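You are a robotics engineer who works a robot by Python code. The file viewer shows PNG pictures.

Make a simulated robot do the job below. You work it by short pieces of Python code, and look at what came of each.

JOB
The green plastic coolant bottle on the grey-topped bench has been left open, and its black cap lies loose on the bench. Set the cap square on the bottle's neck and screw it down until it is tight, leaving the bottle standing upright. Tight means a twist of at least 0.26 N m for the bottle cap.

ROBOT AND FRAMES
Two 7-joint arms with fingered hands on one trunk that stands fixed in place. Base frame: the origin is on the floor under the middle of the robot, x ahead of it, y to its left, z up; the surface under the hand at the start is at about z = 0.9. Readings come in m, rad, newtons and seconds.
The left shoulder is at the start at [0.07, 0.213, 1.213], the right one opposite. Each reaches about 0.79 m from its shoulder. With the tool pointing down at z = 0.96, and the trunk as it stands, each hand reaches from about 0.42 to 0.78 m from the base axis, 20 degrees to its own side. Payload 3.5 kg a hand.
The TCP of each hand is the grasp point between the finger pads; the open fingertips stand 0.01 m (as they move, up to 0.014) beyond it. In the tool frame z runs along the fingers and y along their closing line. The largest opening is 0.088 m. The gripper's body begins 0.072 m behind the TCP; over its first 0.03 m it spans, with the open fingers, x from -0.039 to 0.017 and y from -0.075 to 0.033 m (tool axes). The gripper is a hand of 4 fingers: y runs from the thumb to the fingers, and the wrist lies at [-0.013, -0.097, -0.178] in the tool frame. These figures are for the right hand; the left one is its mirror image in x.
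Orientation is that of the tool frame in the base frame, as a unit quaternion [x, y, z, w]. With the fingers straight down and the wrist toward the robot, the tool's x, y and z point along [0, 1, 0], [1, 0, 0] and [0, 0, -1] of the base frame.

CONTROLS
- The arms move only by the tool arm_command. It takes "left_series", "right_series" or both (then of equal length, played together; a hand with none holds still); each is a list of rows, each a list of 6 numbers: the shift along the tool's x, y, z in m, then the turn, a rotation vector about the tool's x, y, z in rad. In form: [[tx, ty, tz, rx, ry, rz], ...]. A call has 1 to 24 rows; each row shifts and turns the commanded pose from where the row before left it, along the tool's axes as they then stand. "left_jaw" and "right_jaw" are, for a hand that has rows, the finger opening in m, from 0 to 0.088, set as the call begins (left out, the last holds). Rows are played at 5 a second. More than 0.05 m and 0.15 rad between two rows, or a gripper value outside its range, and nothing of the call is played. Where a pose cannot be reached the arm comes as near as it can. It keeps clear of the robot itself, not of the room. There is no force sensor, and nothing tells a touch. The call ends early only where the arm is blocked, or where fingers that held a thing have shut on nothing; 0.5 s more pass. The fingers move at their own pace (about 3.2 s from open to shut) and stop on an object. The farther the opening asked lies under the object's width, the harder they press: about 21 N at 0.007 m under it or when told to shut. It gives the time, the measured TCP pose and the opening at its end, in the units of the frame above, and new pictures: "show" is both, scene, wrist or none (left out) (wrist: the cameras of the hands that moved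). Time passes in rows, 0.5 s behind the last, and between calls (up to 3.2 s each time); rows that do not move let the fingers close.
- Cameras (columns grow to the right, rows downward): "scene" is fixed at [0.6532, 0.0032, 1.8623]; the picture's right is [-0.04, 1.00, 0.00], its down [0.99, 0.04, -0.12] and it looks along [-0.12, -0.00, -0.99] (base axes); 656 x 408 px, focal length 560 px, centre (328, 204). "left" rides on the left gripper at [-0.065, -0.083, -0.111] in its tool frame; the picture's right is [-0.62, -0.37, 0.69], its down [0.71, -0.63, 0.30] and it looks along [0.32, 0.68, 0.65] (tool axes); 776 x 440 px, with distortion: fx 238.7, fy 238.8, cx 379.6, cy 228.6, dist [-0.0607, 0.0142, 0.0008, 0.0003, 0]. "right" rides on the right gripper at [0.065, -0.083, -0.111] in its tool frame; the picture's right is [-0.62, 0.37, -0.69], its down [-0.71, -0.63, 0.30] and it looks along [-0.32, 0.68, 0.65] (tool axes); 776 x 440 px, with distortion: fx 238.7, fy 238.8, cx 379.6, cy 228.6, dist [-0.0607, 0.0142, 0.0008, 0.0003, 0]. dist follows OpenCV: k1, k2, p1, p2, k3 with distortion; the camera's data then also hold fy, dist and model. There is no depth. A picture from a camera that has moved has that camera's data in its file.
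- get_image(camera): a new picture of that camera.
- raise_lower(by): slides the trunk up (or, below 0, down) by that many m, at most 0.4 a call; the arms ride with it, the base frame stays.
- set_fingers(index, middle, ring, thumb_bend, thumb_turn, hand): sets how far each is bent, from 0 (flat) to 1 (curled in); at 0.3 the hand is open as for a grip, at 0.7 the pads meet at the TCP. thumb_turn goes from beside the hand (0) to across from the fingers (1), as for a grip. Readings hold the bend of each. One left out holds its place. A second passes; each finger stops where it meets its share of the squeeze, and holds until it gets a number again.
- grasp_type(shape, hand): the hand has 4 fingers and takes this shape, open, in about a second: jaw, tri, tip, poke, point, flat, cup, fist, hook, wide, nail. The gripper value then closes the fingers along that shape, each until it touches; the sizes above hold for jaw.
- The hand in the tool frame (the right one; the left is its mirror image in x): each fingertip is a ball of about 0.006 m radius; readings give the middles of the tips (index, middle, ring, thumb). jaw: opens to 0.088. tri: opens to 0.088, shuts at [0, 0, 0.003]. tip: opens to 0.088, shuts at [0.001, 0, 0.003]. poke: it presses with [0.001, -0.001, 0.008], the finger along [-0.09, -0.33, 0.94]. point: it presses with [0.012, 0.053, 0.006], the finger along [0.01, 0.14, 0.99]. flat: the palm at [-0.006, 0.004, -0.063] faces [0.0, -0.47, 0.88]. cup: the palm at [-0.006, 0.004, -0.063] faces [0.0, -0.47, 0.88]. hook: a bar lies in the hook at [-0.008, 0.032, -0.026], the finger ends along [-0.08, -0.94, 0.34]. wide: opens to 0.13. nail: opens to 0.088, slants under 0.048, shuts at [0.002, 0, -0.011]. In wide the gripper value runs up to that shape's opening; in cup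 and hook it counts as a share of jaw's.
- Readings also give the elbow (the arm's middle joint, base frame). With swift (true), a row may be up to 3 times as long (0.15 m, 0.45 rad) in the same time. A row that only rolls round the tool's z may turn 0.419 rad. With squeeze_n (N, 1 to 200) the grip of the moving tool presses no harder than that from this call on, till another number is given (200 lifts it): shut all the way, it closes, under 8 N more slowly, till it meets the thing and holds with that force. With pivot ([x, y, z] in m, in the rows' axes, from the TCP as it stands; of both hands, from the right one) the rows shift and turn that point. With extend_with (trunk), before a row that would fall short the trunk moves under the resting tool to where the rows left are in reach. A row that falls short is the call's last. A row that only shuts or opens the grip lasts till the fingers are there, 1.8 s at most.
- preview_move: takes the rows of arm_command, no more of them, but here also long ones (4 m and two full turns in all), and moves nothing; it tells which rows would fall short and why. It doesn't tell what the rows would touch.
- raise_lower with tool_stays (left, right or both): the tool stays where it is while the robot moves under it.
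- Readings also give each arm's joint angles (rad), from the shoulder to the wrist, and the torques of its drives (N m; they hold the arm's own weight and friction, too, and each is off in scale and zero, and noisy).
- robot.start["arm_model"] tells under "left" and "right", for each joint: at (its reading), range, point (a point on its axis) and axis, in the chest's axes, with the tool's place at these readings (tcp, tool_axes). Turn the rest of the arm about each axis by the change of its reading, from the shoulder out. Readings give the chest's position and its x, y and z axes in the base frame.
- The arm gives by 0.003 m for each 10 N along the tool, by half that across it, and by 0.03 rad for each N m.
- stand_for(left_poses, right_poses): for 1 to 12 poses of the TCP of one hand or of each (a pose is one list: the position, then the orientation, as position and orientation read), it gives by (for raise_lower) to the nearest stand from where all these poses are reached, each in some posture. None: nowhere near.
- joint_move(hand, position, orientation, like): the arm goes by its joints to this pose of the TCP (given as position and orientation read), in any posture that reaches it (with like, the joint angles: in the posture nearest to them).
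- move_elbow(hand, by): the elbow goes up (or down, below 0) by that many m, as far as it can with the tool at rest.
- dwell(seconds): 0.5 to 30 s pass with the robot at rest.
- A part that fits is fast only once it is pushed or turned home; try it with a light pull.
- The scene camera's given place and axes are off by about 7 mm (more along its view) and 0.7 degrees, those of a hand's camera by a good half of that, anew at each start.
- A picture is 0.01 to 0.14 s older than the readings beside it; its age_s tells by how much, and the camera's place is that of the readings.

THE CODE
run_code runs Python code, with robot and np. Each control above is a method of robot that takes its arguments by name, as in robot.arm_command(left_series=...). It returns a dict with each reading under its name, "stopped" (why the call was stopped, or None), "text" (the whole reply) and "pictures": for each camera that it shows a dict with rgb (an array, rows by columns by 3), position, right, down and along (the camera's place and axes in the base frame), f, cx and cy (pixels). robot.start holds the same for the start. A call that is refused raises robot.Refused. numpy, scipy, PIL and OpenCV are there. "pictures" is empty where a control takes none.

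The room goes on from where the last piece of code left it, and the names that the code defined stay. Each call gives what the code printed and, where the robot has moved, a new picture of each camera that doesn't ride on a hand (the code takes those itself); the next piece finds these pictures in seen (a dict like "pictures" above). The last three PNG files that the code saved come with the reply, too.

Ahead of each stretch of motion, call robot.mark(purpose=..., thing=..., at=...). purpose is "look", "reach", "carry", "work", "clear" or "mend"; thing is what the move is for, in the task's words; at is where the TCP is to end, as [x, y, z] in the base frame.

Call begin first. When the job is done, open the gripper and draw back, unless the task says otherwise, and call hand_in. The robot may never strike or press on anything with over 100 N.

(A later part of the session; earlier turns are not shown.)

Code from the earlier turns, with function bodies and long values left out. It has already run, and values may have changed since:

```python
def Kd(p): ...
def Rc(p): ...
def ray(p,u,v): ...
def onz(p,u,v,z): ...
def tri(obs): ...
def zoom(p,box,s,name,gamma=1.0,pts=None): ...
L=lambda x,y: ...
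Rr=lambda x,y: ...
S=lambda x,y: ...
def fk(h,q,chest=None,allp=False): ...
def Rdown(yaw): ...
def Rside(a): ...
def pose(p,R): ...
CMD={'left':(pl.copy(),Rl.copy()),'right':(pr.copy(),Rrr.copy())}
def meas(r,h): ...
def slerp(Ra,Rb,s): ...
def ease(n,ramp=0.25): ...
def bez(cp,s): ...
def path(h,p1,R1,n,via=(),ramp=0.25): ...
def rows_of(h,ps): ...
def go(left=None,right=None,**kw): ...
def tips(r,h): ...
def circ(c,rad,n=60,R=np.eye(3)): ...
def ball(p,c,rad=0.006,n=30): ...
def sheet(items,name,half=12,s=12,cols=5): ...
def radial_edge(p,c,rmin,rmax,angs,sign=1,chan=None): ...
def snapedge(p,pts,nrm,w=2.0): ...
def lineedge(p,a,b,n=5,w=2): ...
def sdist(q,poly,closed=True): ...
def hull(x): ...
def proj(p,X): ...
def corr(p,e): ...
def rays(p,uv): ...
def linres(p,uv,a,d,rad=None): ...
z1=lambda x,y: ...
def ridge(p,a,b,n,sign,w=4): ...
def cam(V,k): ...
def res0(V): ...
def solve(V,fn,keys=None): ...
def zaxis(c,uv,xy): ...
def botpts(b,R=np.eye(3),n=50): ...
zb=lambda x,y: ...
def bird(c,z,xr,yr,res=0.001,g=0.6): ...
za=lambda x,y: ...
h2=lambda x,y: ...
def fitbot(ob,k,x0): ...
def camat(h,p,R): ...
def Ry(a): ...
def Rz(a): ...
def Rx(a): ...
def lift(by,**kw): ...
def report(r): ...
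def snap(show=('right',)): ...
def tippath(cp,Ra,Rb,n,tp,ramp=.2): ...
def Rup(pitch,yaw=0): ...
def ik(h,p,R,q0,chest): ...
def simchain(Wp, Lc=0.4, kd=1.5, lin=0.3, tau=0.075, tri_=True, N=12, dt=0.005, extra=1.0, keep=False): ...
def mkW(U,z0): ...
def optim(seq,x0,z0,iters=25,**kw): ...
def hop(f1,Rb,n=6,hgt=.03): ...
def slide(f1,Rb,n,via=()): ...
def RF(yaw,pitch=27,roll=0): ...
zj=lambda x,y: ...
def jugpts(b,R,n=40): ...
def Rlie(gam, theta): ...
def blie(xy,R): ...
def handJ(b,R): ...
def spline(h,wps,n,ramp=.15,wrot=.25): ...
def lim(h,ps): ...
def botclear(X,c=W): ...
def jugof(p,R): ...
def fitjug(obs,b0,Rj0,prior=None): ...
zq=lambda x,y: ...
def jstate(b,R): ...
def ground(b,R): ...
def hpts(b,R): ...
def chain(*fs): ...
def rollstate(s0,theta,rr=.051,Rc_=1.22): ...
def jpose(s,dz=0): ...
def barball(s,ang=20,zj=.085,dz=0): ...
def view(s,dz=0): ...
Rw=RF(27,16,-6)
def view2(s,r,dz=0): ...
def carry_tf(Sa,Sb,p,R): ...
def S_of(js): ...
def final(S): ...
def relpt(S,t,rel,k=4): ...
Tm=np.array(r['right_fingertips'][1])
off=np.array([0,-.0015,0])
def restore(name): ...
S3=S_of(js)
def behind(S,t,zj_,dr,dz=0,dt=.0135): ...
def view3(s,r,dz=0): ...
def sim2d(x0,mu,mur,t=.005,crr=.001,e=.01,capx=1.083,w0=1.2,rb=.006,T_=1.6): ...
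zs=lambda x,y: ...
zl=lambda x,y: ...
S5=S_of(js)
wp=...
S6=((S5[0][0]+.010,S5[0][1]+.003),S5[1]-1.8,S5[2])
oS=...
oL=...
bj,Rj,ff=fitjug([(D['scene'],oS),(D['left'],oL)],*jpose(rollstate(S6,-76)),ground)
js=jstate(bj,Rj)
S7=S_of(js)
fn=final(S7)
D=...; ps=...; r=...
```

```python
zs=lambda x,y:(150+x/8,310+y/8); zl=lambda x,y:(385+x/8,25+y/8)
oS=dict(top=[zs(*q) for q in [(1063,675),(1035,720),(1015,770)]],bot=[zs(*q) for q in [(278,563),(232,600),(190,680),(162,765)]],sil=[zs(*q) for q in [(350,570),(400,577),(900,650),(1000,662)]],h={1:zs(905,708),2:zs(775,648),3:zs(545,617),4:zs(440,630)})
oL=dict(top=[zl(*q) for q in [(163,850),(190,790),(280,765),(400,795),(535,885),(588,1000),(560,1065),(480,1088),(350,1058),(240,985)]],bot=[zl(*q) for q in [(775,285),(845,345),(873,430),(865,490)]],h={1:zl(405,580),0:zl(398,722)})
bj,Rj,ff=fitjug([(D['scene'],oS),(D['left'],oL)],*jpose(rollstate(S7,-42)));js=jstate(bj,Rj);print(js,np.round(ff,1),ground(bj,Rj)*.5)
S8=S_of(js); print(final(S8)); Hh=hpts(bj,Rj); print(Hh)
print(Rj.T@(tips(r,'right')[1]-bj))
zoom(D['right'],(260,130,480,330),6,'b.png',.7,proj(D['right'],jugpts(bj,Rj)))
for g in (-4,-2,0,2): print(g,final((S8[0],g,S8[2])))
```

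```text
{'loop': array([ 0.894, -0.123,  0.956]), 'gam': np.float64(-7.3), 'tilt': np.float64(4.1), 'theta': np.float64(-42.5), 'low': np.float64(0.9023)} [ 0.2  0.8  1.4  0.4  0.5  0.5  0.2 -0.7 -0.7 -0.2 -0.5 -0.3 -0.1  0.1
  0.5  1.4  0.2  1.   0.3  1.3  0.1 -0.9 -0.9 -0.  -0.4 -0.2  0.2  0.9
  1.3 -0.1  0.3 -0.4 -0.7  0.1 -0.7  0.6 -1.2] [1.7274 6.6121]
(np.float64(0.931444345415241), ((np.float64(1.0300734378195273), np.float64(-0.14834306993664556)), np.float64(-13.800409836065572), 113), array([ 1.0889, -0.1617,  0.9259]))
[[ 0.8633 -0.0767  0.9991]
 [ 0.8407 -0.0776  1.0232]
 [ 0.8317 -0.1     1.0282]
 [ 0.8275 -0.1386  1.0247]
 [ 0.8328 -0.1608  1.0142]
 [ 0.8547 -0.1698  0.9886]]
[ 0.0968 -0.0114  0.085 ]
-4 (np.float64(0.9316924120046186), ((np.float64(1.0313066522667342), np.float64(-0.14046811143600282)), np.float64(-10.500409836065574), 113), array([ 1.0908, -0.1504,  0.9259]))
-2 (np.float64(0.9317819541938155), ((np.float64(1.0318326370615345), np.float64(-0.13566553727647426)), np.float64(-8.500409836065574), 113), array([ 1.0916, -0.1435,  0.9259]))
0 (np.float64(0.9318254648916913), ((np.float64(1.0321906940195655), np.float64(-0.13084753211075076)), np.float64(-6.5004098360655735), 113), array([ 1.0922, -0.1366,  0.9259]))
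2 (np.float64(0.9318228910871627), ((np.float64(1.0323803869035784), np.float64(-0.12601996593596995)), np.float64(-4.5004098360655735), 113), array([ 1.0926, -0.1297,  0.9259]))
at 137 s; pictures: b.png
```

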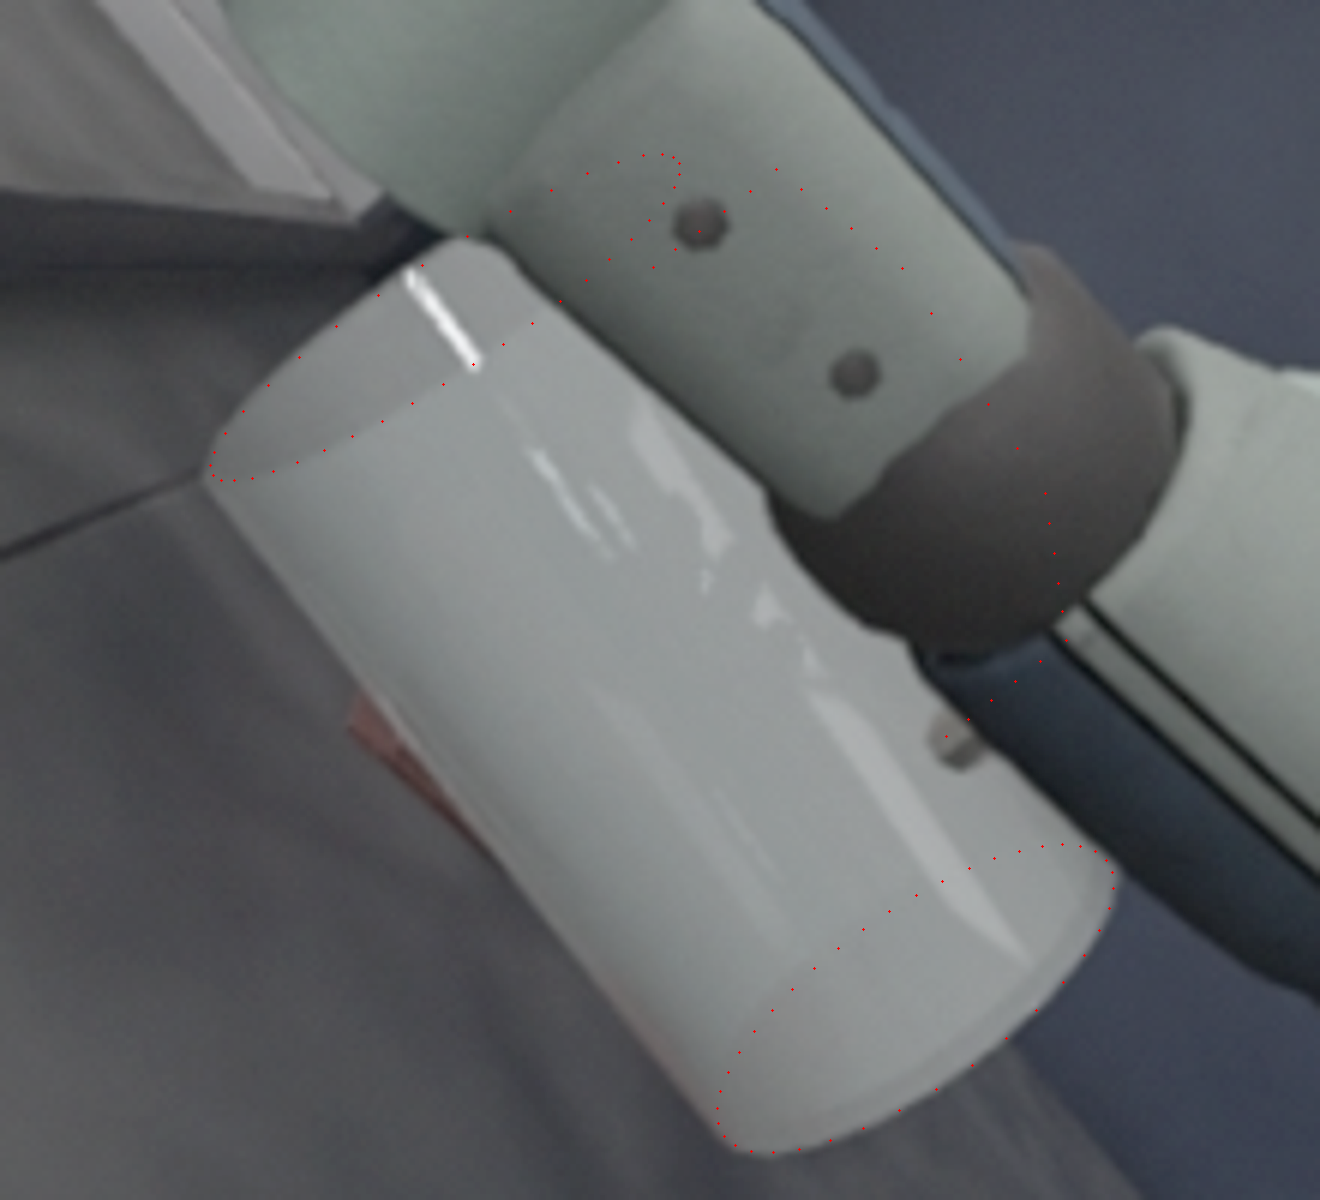

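```python
f0=CMD['right'][0]+CMD['right'][1]@Tm
ps=slide(f0+[.0005,-.013,-.0015],RF(11,35,0),4)
r=go(right=ps); print(tips(r,'right'))
D=view3((S8[0],0,S8[2]),r,.0045)
```

```text
t 137.7 stopped None chest [0.0048, 0.0001, 1.0232]
right [ 0.7555 -0.1451  0.9645] err mm [-1.1  2.6 -0.3] rot [ 0.     -0.0007 -0.0035] w 0.1358 bend [0.06, 0.08, 0.08, 0.05, 0.02]
   tips [[0.0072, 0.0734, -0.0133], [-0.0085, 0.0803, -0.0077], [-0.0259, 0.0749, -0.0134], [0.0892, -0.0362, -0.0736]]
   q [2.107, 0.394, 0.75, 1.269, 0.211, 0.265, -0.745] tau [15.24, -0.07, 5.05, -4.15, -0.93, 0.53, 0.01]
[[ 0.8057 -0.1282  1.0175]
 [ 0.8173 -0.142   1.0169]
 [ 0.813  -0.1605  1.0185]
 [ 0.6682 -0.071   1.004 ]]
at 138 s; pictures: scene, b.png, a.png
```

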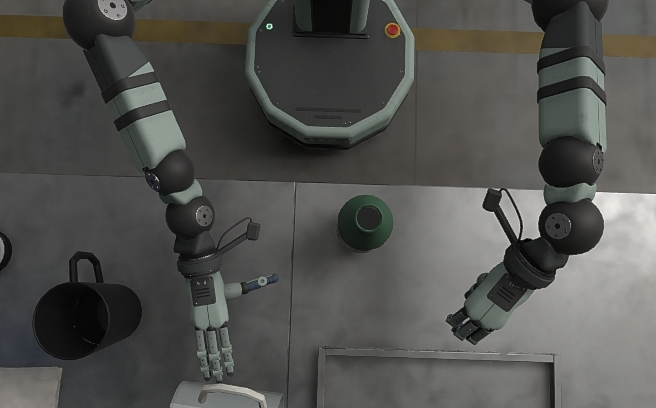

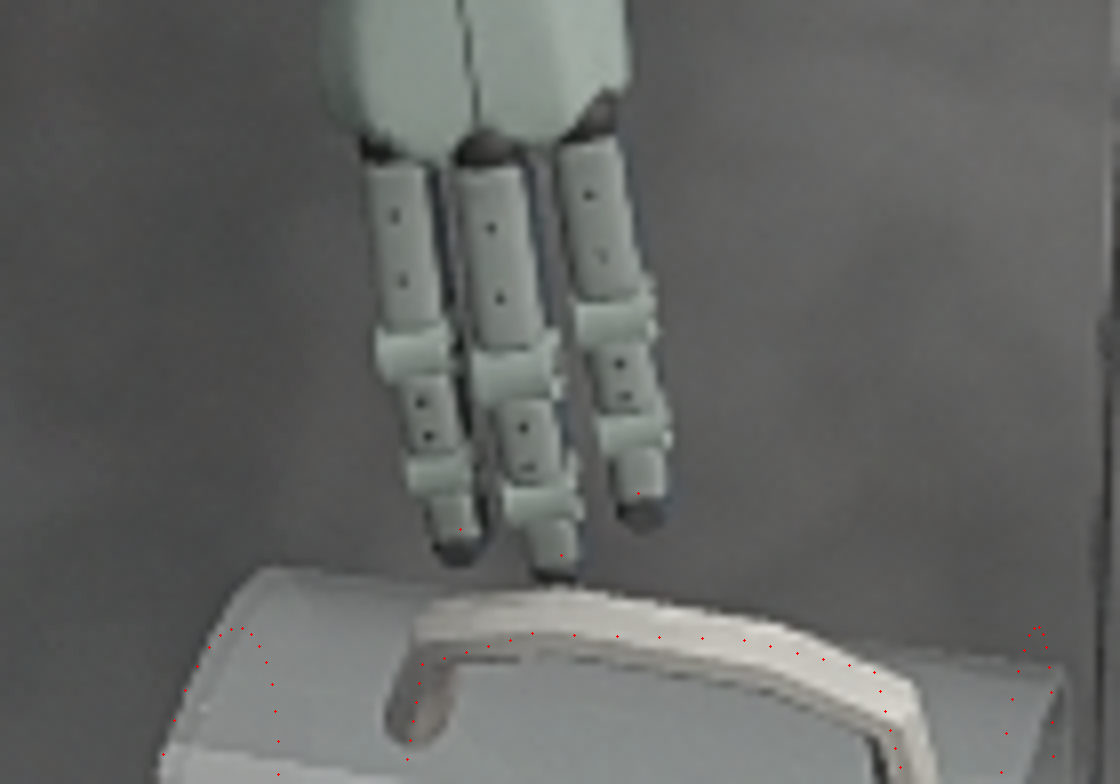

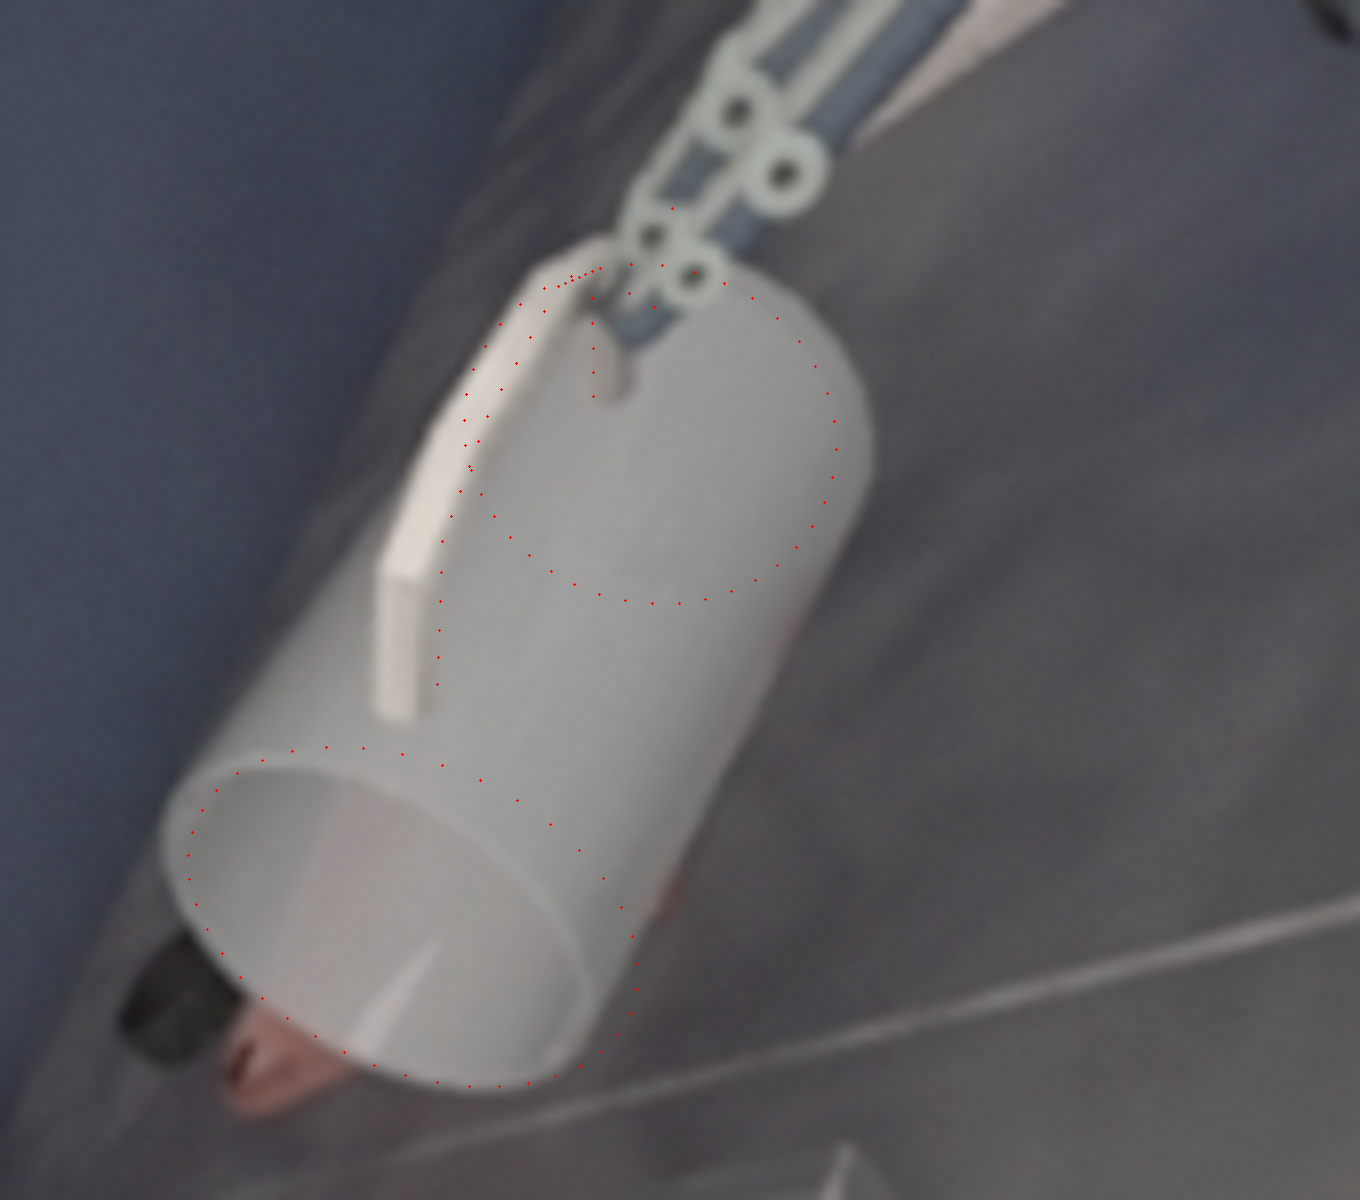

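```python
b_,R_=bj,Rz(.6)@Rj
barc=bj+Rj@[.0955,0,.09]+[0,-.001,0]; fw=Rz(-6.7)[:,0]; lt=Rz(-6.7)[:,1]; ez=np.array([0,0,1.]); off=np.array([.0005,-.0025,0])
ps=[]
for a_,u_,l_,pt in [(-.0065,-.0105,-.011,37),(-.001,-.0138,-.005,40),(.009,-.017,-.001,44),(.018,-.0182,-.001,47),(.022,-.0183,-.005,48),(.0225,-.0183,-.010,48),(.023,-.0183,-.014,48),(.023,-.0183,-.016,48)]:
    R=RF(11,pt); f=barc+fw*a_+ez*u_+lt*l_+off; ps.append((f-R@Tm,R))
print(lim('right',ps),ps[-1][0]+ps[-1][1]@[.065,-.083,-.111],ps[-1][0]+ps[-1][1]@[-.013,-.097,-.178])
r=go(right=ps); print(tips(r,'right'),r['right_elbow'])
D=view3((S8[0],0,S8[2]),r,.0045)
```

```text
(np.float64(0.016), np.float64(0.07)) [ 0.6536 -0.1112  0.9554] [ 0.6104 -0.199   0.9899]
t 140.3 stopped None chest [0.0043, 0.0004, 1.0235]
right [ 0.8002 -0.1472  0.9431] err mm [-1.3  1.5  0.3] rot [-0.0016 -0.0007 -0.0036] w 0.1358 bend [0.06, 0.08, 0.08, 0.05, 0.02]
   tips [[0.0072, 0.0734, -0.0133], [-0.0085, 0.0803, -0.0077], [-0.0259, 0.0749, -0.0134], [0.0892, -0.0362, -0.0736]]
   q [1.904, 0.337, 0.688, 1.065, -0.122, 0.405, -0.826] tau [16.98, 0.31, 4.56, -4.14, -0.96, 0.58, 0.08]
[[ 0.8373 -0.1327  1.0065]
 [ 0.8489 -0.1465  1.008 ]
 [ 0.8445 -0.165   1.0078]
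 [ 0.706  -0.0743  0.9653]] [0.3429, -0.2924, 1.0947]
at 140 s; pictures: scene, b.png, a.png
```

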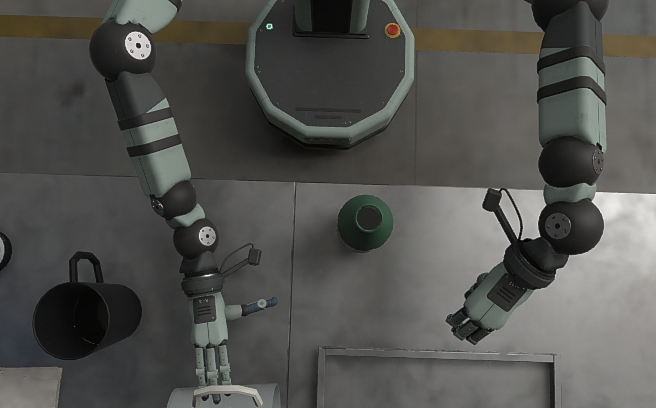

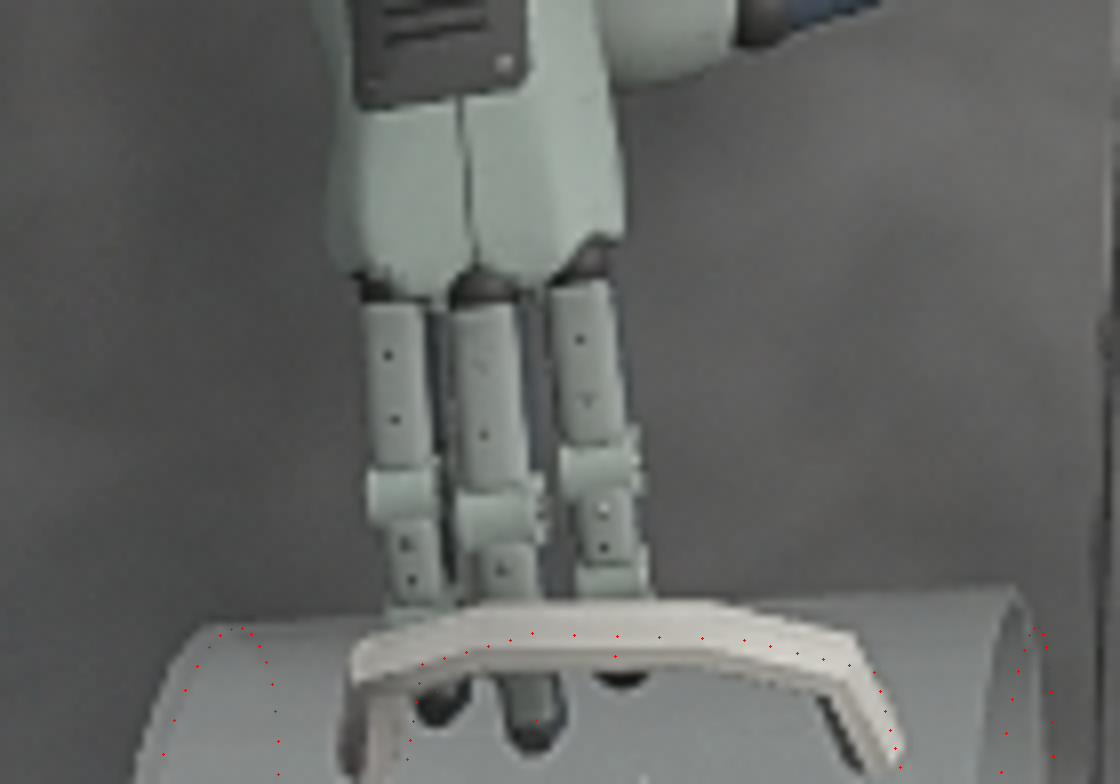

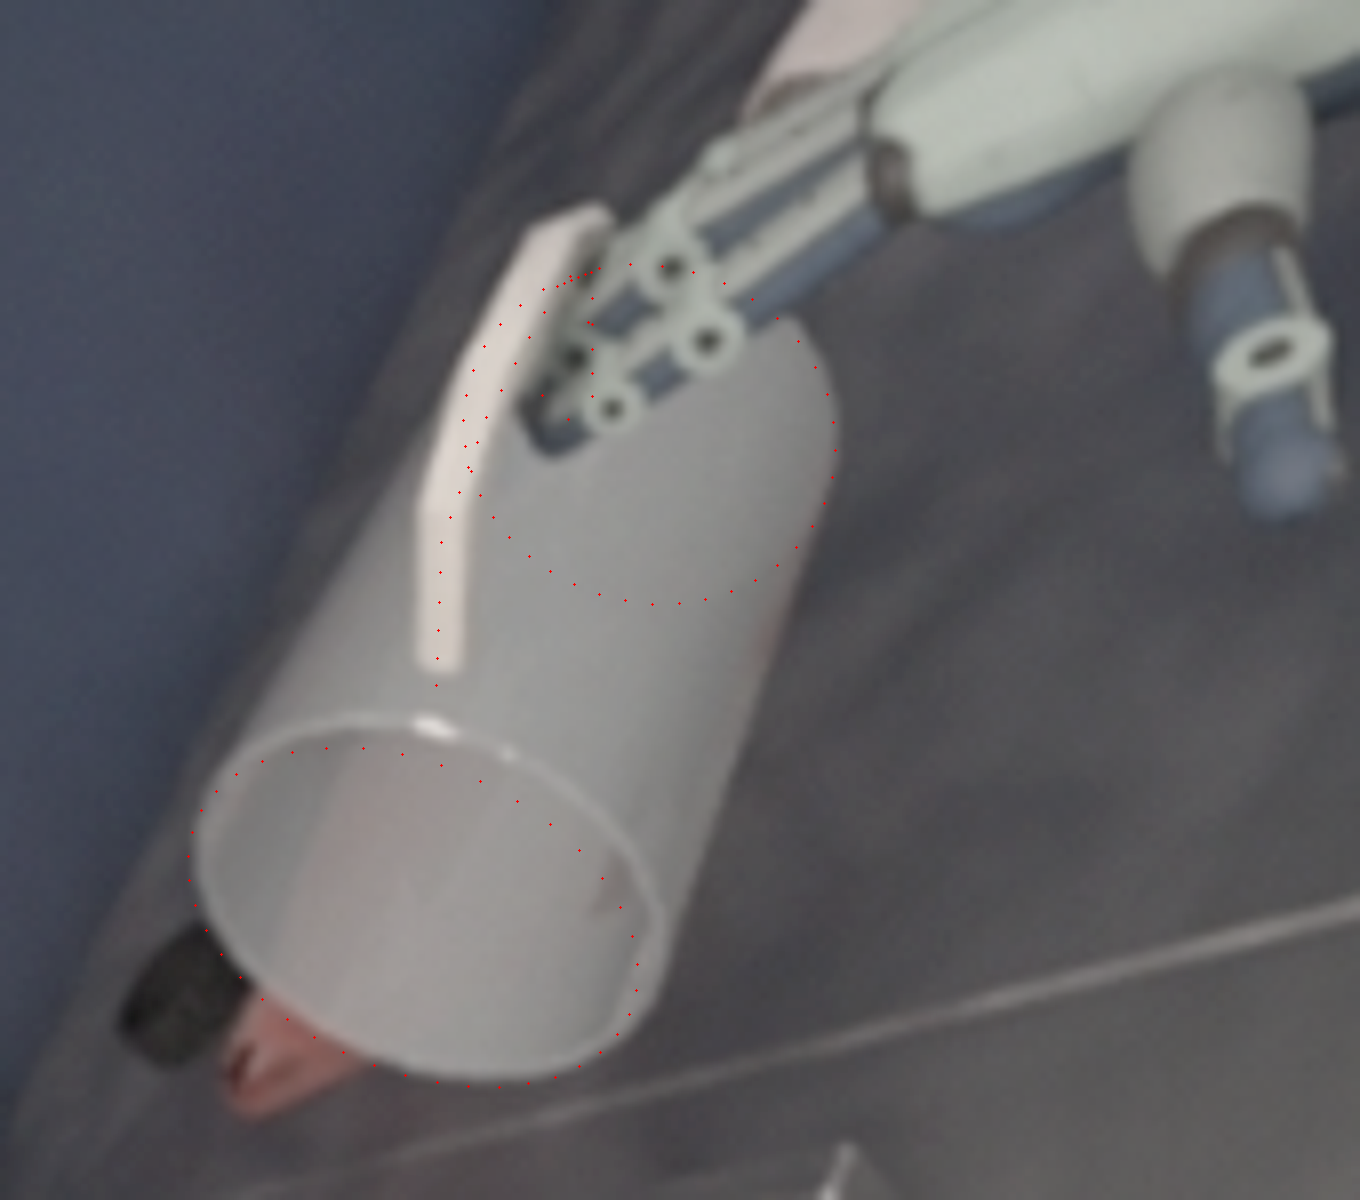

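```python
oS=dict(top=[zs(*q) for q in [(1012,588),(990,660),(977,770),(1035,650),(1047,760)]],bot=[zs(*q) for q in [(210,626),(175,660),(150,720),(137,770)]],sil=[zs(*q) for q in [(280,623),(350,620),(850,597),(950,592)]],h={1:zs(840,655),2:zs(712,630),3:zs(482,632),4:zs(372,668)})
oL=dict(top=[zl(*q) for q in [(198,845),(245,755),(350,718),(432,727),(510,755),(600,825),(660,940),(610,1050),(510,1076),(380,1050),(255,975)]],bot=[zl(*q) for q in [(800,325),(830,380),(841,440),(833,490)]],h={1:zl(445,508),0:zl(438,668)})
bj,Rj,ff=fitjug([(D['scene'],oS),(D['left'],oL)],*jpose((S8[0],2,S8[2])));js=jstate(bj,Rj);print(js,np.round(ff,1),ground(bj,Rj)*.5)
S9=S_of(js); print(final(S9)); Hh=hpts(bj,Rj); print(Hh)
print((tips(r,'right')[:3]-bj)@Rj)
zoom(D['right'],(230,130,480,360),5,'b.png',.7,proj(D['right'],jugpts(bj,Rj)))
```

```text
{'loop': array([ 0.8901, -0.1252,  0.9564]), 'gam': np.float64(2.2), 'tilt': np.float64(3.2), 'theta': np.float64(-40.1), 'low': np.float64(0.9042)} [ 0.9  0.1 -0.1 -0.2  0.4  0.1  0.5  0.5  0.4  0.1  0.  -0.5 -0.6  0.2
  0.3 -0.1  0.3  1.   0.2  1.2  0.   0.6  0.3  0.1 -0.4 -0.5 -1.  -0.3
  0.7  0.2 -0.3  0.6 -0.  -0.3 -0.1  0.   0.2 -0.4  0.7 -0.9] [3.5704 5.8122]
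(np.float64(0.9257836464302236), ((np.float64(1.0263562959684003), np.float64(-0.12757845998667838)), np.float64(-4.200081967213114), 113), array([ 1.0866, -0.1309,  0.9259]))
[[ 0.8537 -0.0839  1.0002]
 [ 0.8326 -0.0881  1.0253]
 [ 0.8277 -0.1117  1.0309]
 [ 0.8299 -0.1505  1.0279]
 [ 0.8384 -0.1716  1.0175]
 [ 0.8605 -0.1773  0.9911]]
[[ 0.0727 -0.0081  0.0933]
 [ 0.0673  0.0017  0.0792]
 [ 0.0712 -0.0017  0.0608]]
at 140 s; pictures: b.png
```

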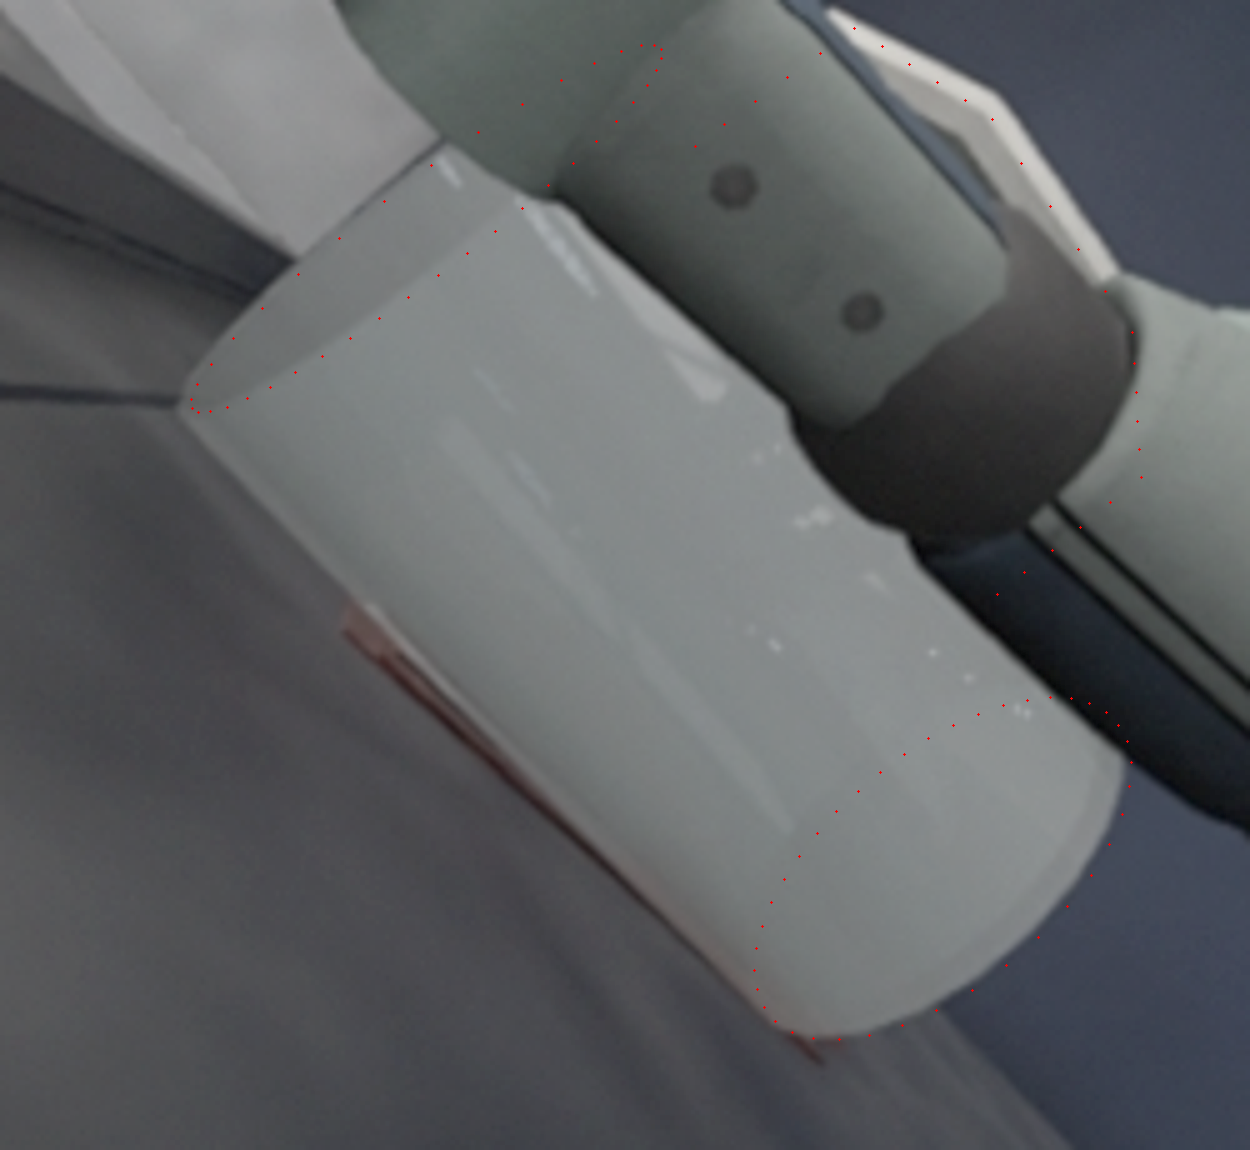

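```python
def barat(S,t,zj_=.078,dz=.0047):
    s=rollstate(S,t); b,R=jpose(s,dz); return b+R@[.095,0,zj_]+[0,-.001,0]
off=np.array([.0005,-.0015,0]); ps=[]
for t,a_,u_,pt in [(-40,.012,-.018,47),(-39.5,.002,-.015,45),(-38,-.006,-.0112,43),(-34,-.0095,-.009,42),(-28,-.0108,-.0078,42),(-24,-.0113,-.007,42)]:
    R=RF(9,pt); f=barat(S9,t)+[a_,0,u_]+off; ps.append((f-R@Tm,R)); print(f.round(4))
r=go(right=ps); print(tips(r,'right'))
D=view3(rollstate(S9,-24),r,.005)
```

```text
[ 0.8425 -0.1511  1.0102]
[ 0.8335 -0.151   1.0137]
[ 0.8288 -0.1509  1.019 ]
[ 0.8342 -0.1506  1.0251]
[ 0.8466 -0.1501  1.0315]
[ 0.8556 -0.1499  1.0352]
t 142.0 stopped None chest [0.0044, 0.0006, 1.0235]
right [ 0.8007 -0.1491  0.9769] err mm [0.3 0.9 1.2] rot [ 0.0004  0.0021 -0.0007] w 0.1358 bend [0.06, 0.07, 0.08, 0.05, 0.02]
   tips [[0.0072, 0.0734, -0.0133], [-0.0089, 0.0811, -0.0079], [-0.0272, 0.075, -0.0129], [0.0892, -0.0362, -0.0736]]
   q [1.997, 0.309, 0.737, 1.033, 0.099, 0.271, -0.752] tau [17.35, 0.57, 4.3, -3.99, -1.01, 0.65, -0.02]
[[ 0.8448 -0.1349  1.0358]
 [ 0.8565 -0.1494  1.0369]
 [ 0.8516 -0.1687  1.0366]
 [ 0.7116 -0.0729  1.0076]]
at 142 s; pictures: scene, b.png, a.png
```

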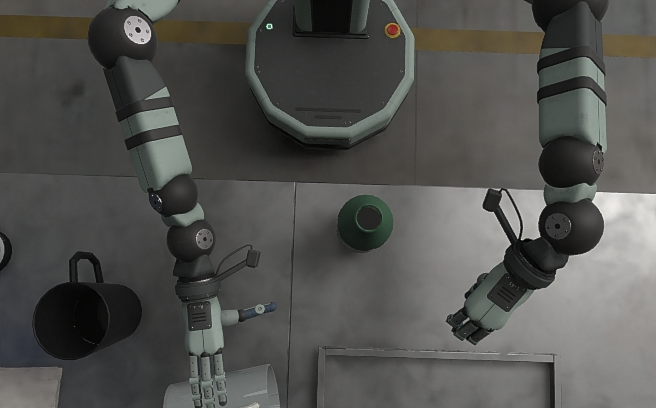

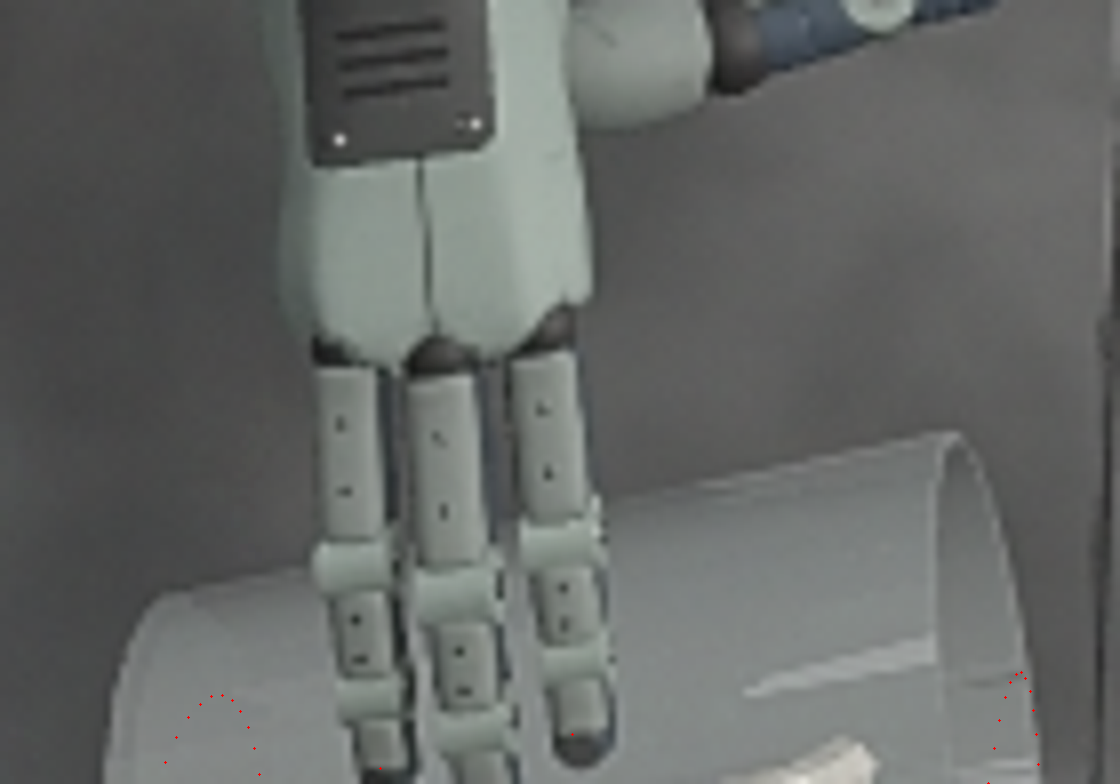

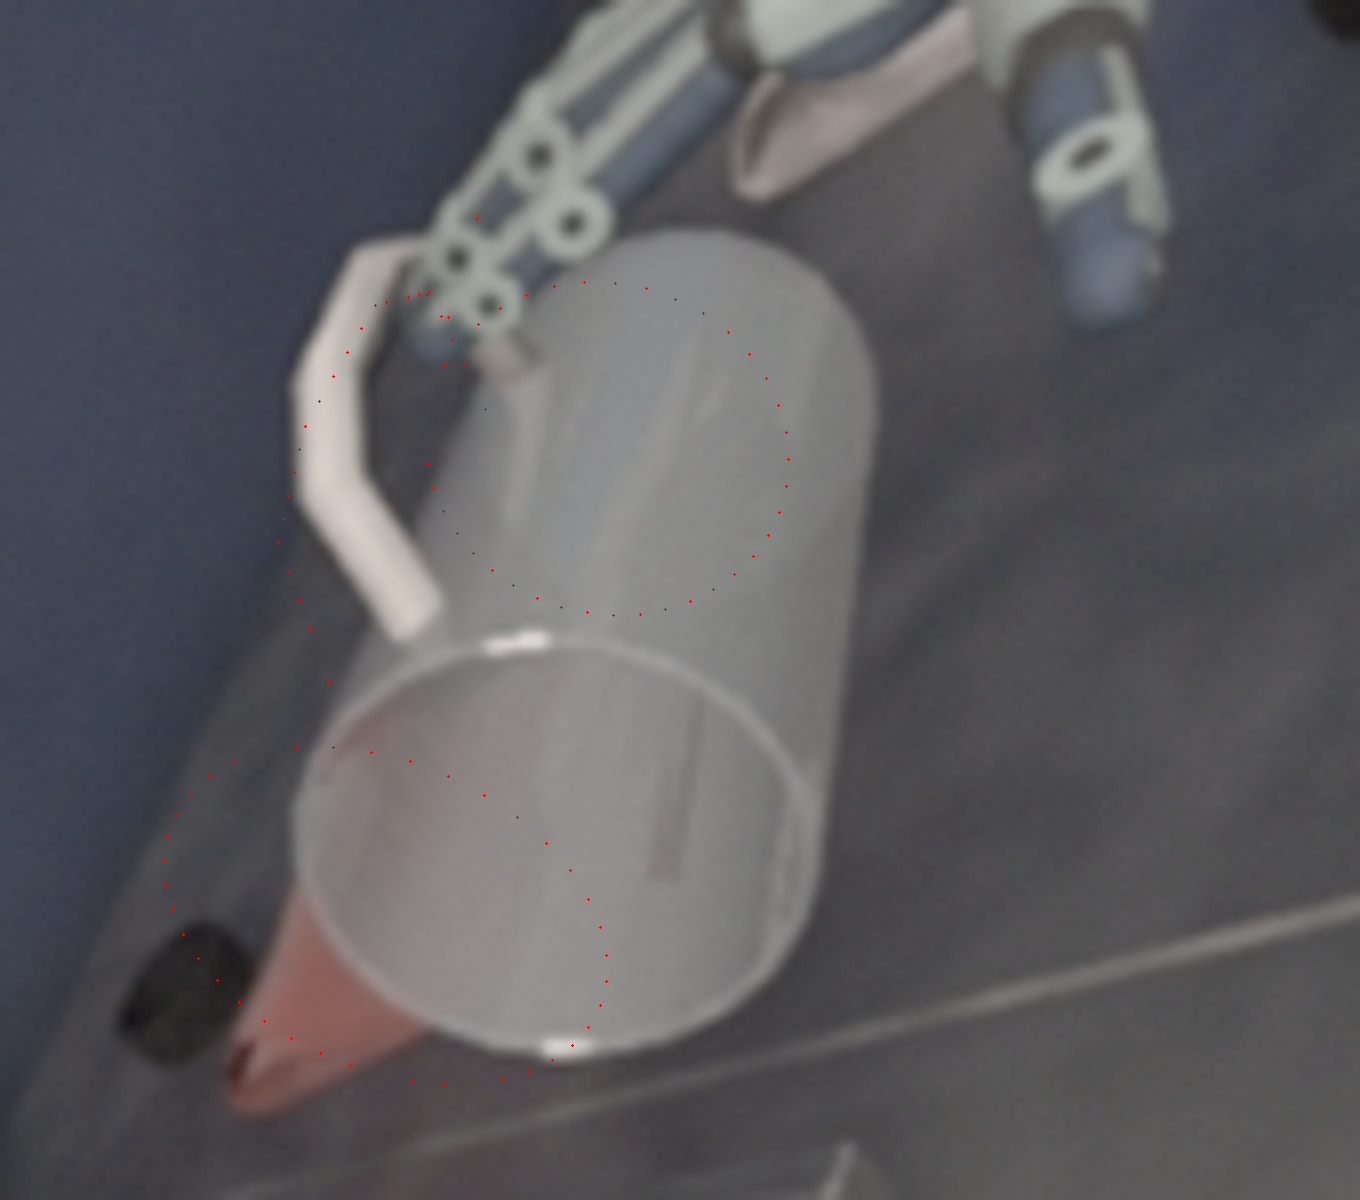

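```python
oS=dict(top=[zs(*q) for q in [(952,432),(937,520),(938,650),(950,770),(1003,560),(1035,740)]],bot=[zs(*q) for q in [(175,593),(135,630),(112,700),(105,770)]],sil=[zs(*q) for q in [(250,578),(700,482),(850,450)]])
oL=dict(top=[zl(*q) for q in [(300,830),(350,715),(520,643),(660,660),(780,755),(812,870),(735,995),(568,1047),(430,1015),(330,925)]],bot=[zl(*q) for q in [(620,243),(700,230),(800,265),(865,335),(880,400)]],h={1:zl(330,490),0:zl(415,620),2:zl(328,385),3:zl(378,265)})
bj,Rj,ff=fitjug([(D['scene'],oS),(D['left'],oL)],*jpose(((.86,-.13),13,5)));js=jstate(bj,Rj);print(js,np.round(ff,1),ground(bj,Rj)*.5)
S10=S_of(js); Hh=hpts(bj,Rj); print(Hh)
print((tips(r,'right')[:3]-bj)@Rj)
D2=snap(())
zoom(D2['right'],(230,130,480,360),5,'b.png',.7,proj(D2['right'],jugpts(bj,Rj)))
zoom(D2['left'],(385,25,555,175),8,'a.png',.7,proj(D2['left'],jugpts(bj,Rj)))
```

```text
{'loop': array([ 0.8696, -0.1297,  0.9513]), 'gam': np.float64(10.9), 'tilt': np.float64(2.1), 'theta': np.float64(-5.0), 'low': np.float64(0.9002)} [ 0.5 -0.2  0.   0.  -0.2  0.4 -0.   0.2  0.6  0.5  0.1 -0.6 -0.8  0.4
  0.1 -0.4 -0.1 -0.5 -0.3 -0.3  0.   0.2  0.   0.2 -0.1 -0.8 -0.1  0.3
 -0.3 -0.5  0.4 -0.3 -0.  -0.4 -0.1  0.7] [ 0.2689 -0.4516]
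[[ 0.8568 -0.0884  1.0068]
 [ 0.8546 -0.0921  1.0395]
 [ 0.8583 -0.1152  1.0476]
 [ 0.8658 -0.1534  1.0452]
 [ 0.8709 -0.1744  1.0324]
 [ 0.8751 -0.1804  0.9983]]
[[ 0.0863 -0.0179  0.0988]
 [ 0.0873 -0.009   0.0824]
 [ 0.0883 -0.0175  0.0644]]
at 142 s; pictures: b.png, a.png
```

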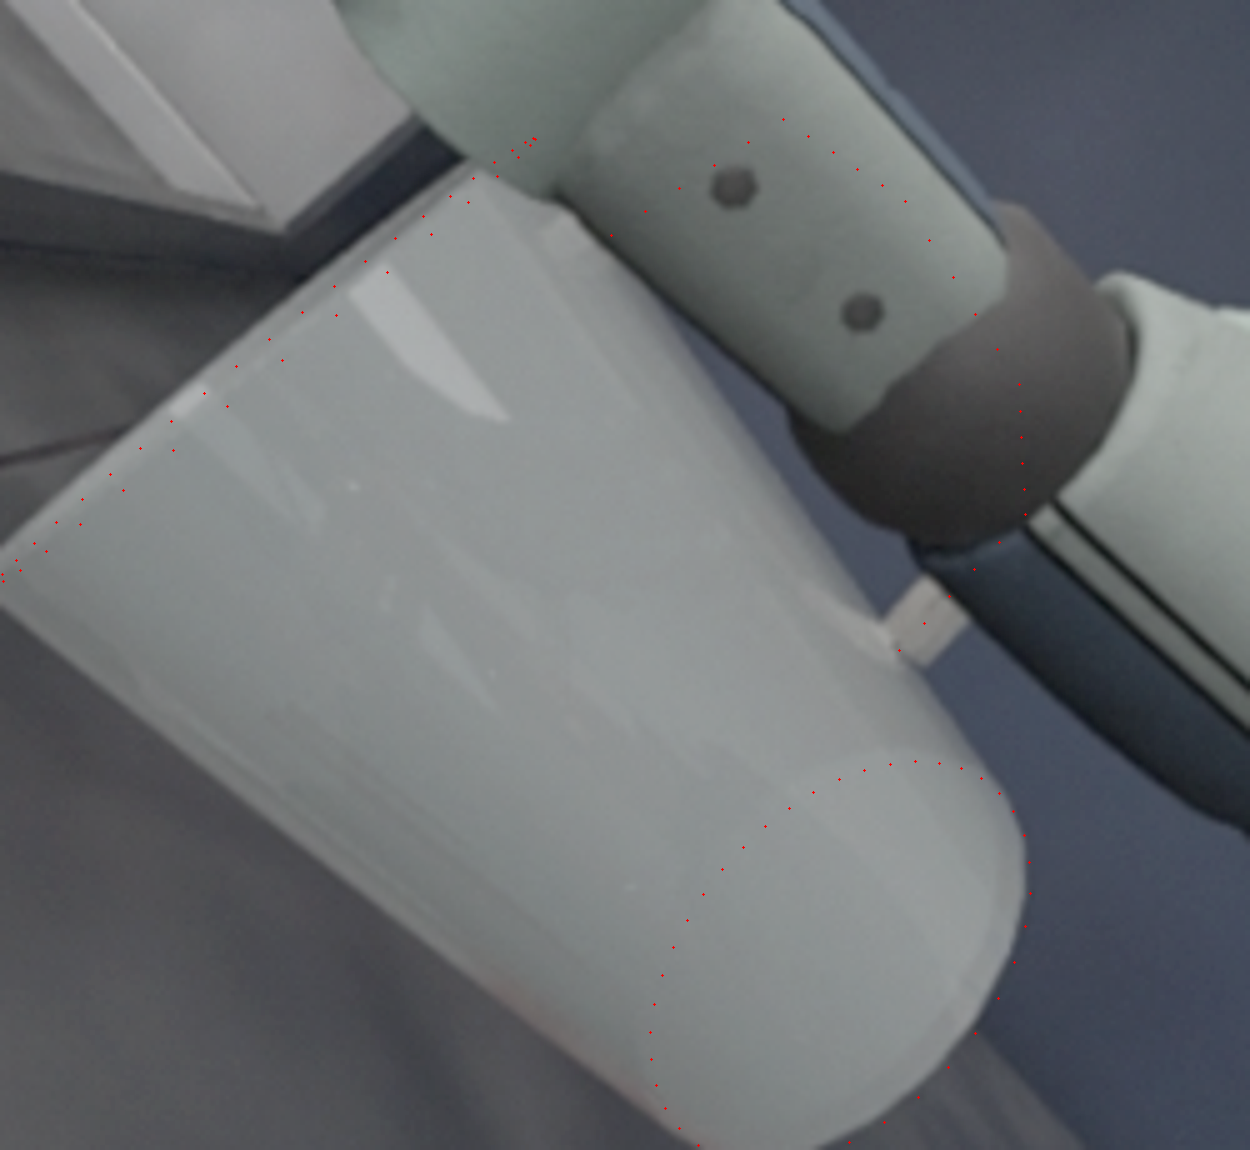

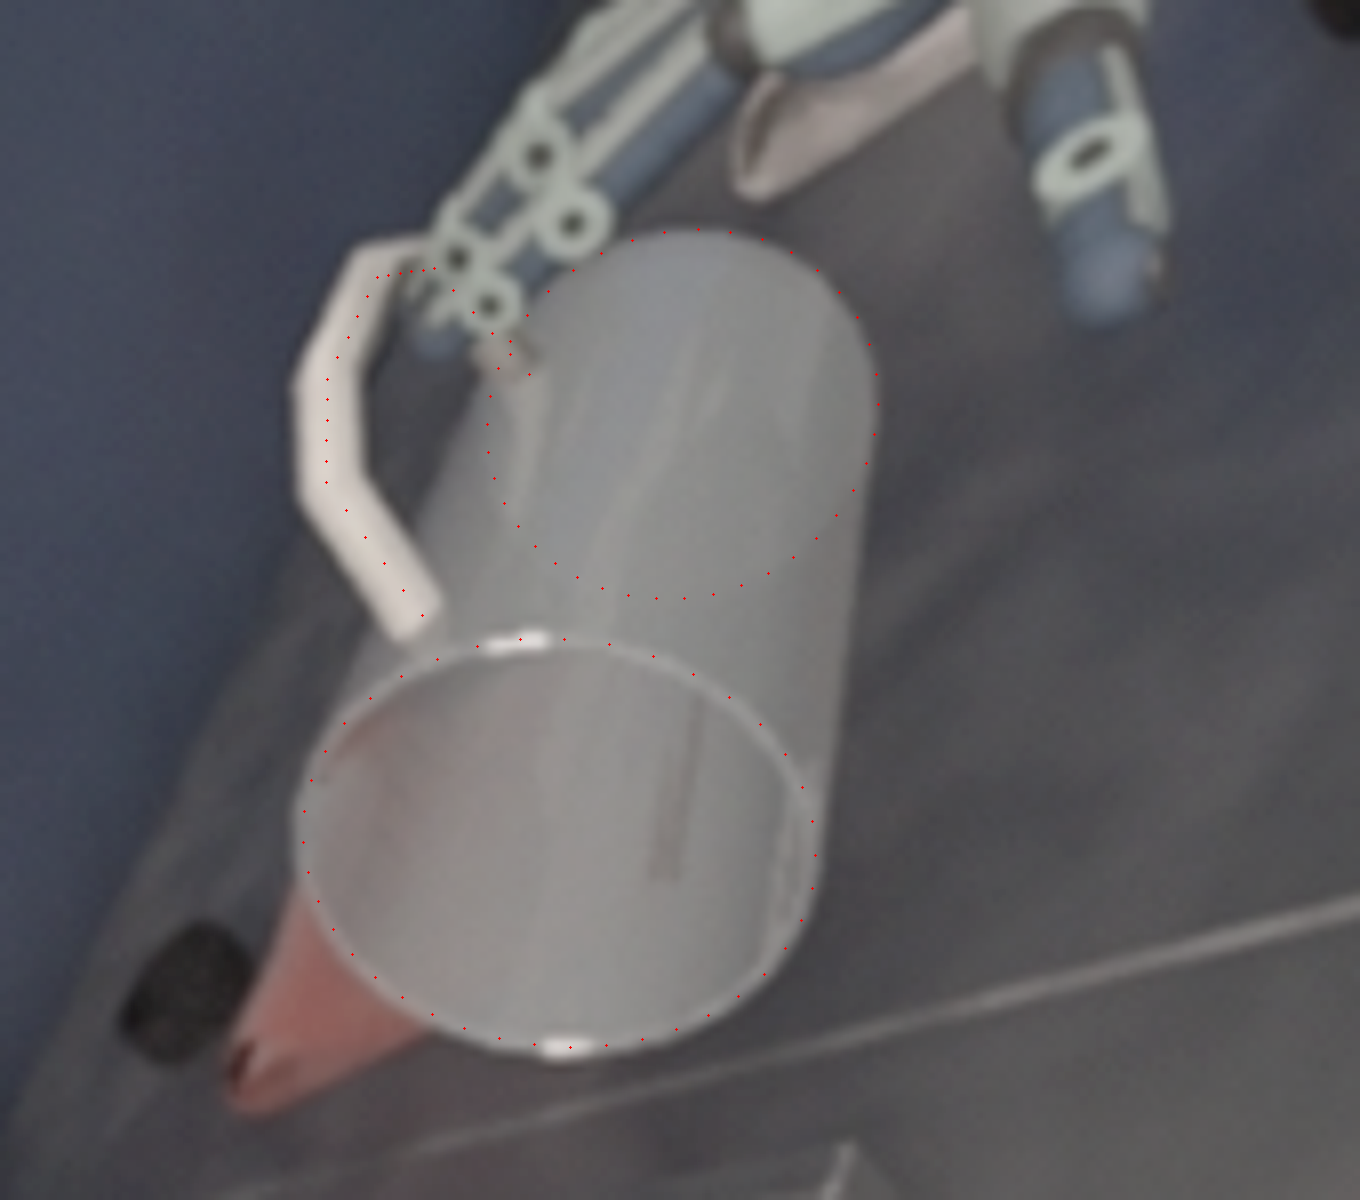

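```python
Tm=np.array(r['right_fingertips'][1]); T=np.array(r['right_fingertips'])
ps=[]
for t,al in [(-7,35),(-12,33),(-20,35),(-32,40),(-47,48),(-64,55),(-82,58),(-98,52),(-110,38),(-116,15)]:
    s=rollstate(S10,t); b,R=jpose(s); u=min(1,(-t-5)/100); Rh=RF(9+5*u,42-27*u,1.5*u)
    f=b+R@[.0952,0,.083+.015*u]-.0132*(np.cos(np.radians(al))*Rz(s[1])[:,0]+np.sin(np.radians(al))*ez)
    if t==-116: f=f-Rz(s[1])[:,0]*.006; f[2]=.912
    ps.append((f-Rh@Tm,Rh)); print(t,f.round(4),(f+Rh@([.065,-.083,-.111]-Tm)).round(3),(f+Rh@(T[3]-Tm)).round(3))
print(lim('right',ps)); pv=robot.preview_move(right_series=rows_of('right',ps)); print(pv['text'][:200])
if 'every row' in pv['text']:
    robot.mark(purpose='mend',thing='clear jug, to fetch the black cap',at=ps[-1][0].tolist())
    r=go(right=ps); print(tips(r,'right'))
    def view4(s,r,dz=0):
        D=snap(()); jp=np.vstack([jugpts(*jpose(s,dz)),tips(r,'right')[:3]])
        zoom(D['scene'],(130,268,290,408),7,'b.png',.8,proj(D['scene'],jp)); zoom(D['left'],(420,0,620,160),7,'a.png',.7,proj(D['left'],jp)); return D
    D=view4(rollstate(S10,-117.5),r)
```

```text
-7 [ 0.849  -0.1506  1.0378] [ 0.648 -0.108  1.006] [ 0.704 -0.075  1.009]
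-12 [ 0.8363 -0.1524  1.0368] [ 0.635 -0.111  1.01 ] [ 0.69  -0.077  1.012]
-20 [ 0.8169 -0.1552  1.0329] [ 0.614 -0.115  1.014] [ 0.669 -0.081  1.013]
-32 [ 0.7894 -0.1591  1.0233] [ 0.586 -0.121  1.015] [ 0.64  -0.087  1.011]
-47 [ 0.7585 -0.1637  1.0063] [ 0.554 -0.129  1.012] [ 0.608 -0.093  1.004]
-64 [ 0.729  -0.168   0.9822] [ 0.525 -0.136  1.004] [ 0.577 -0.1    0.991]
-82 [ 0.705  -0.1712  0.9535] [ 0.503 -0.142  0.992] [ 0.553 -0.106  0.974]
-98 [ 0.6895 -0.1728  0.9279] [ 0.491 -0.146  0.981] [ 0.539 -0.109  0.959]
-110 [ 0.6814 -0.174   0.9109] [ 0.484 -0.149  0.97 ] [ 0.531 -0.111  0.947]
-116 [ 0.6719 -0.1766  0.912 ] [ 0.475 -0.151  0.971] [ 0.522 -0.114  0.948]
(np.float64(0.038), np.float64(0.087))
every row is in reach
right fingertips at the last pose, as now bent (base frame): [[0.66, -0.161, 0.915], [0.672, -0.175, 0.912], [0.669, -0.195, 0.915], [0.522, -0.111, 0.947]]
t 144.5 stopped None chest [0.0042, -0.001, 1.0229]
right [ 0.5941 -0.1852  0.8832] err mm [-1.5  0.5 -0.4] rot [-0.0023 -0.0003 -0.001 ] w 0.1358 bend [0.06, 0.08, 0.08, 0.05, 0.02]
   tips [[0.0072, 0.0734, -0.0133], [-0.0088, 0.0792, -0.0079], [-0.0272, 0.075, -0.0129], [0.0892, -0.0362, -0.0736]]
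   q [2.342, 0.695, 0.66, 1.89, 0.438, 0.253, -0.702] tau [11.81, -2.8, 5.66, -3.15, -0.68, 0.37, 0.03]
[[ 0.658  -0.1627  0.9152]
 [ 0.6687 -0.1764  0.9111]
 [ 0.6679 -0.1957  0.9144]
 [ 0.5206 -0.1131  0.947 ]]
at 145 s; pictures: scene, b.png, a.png
```

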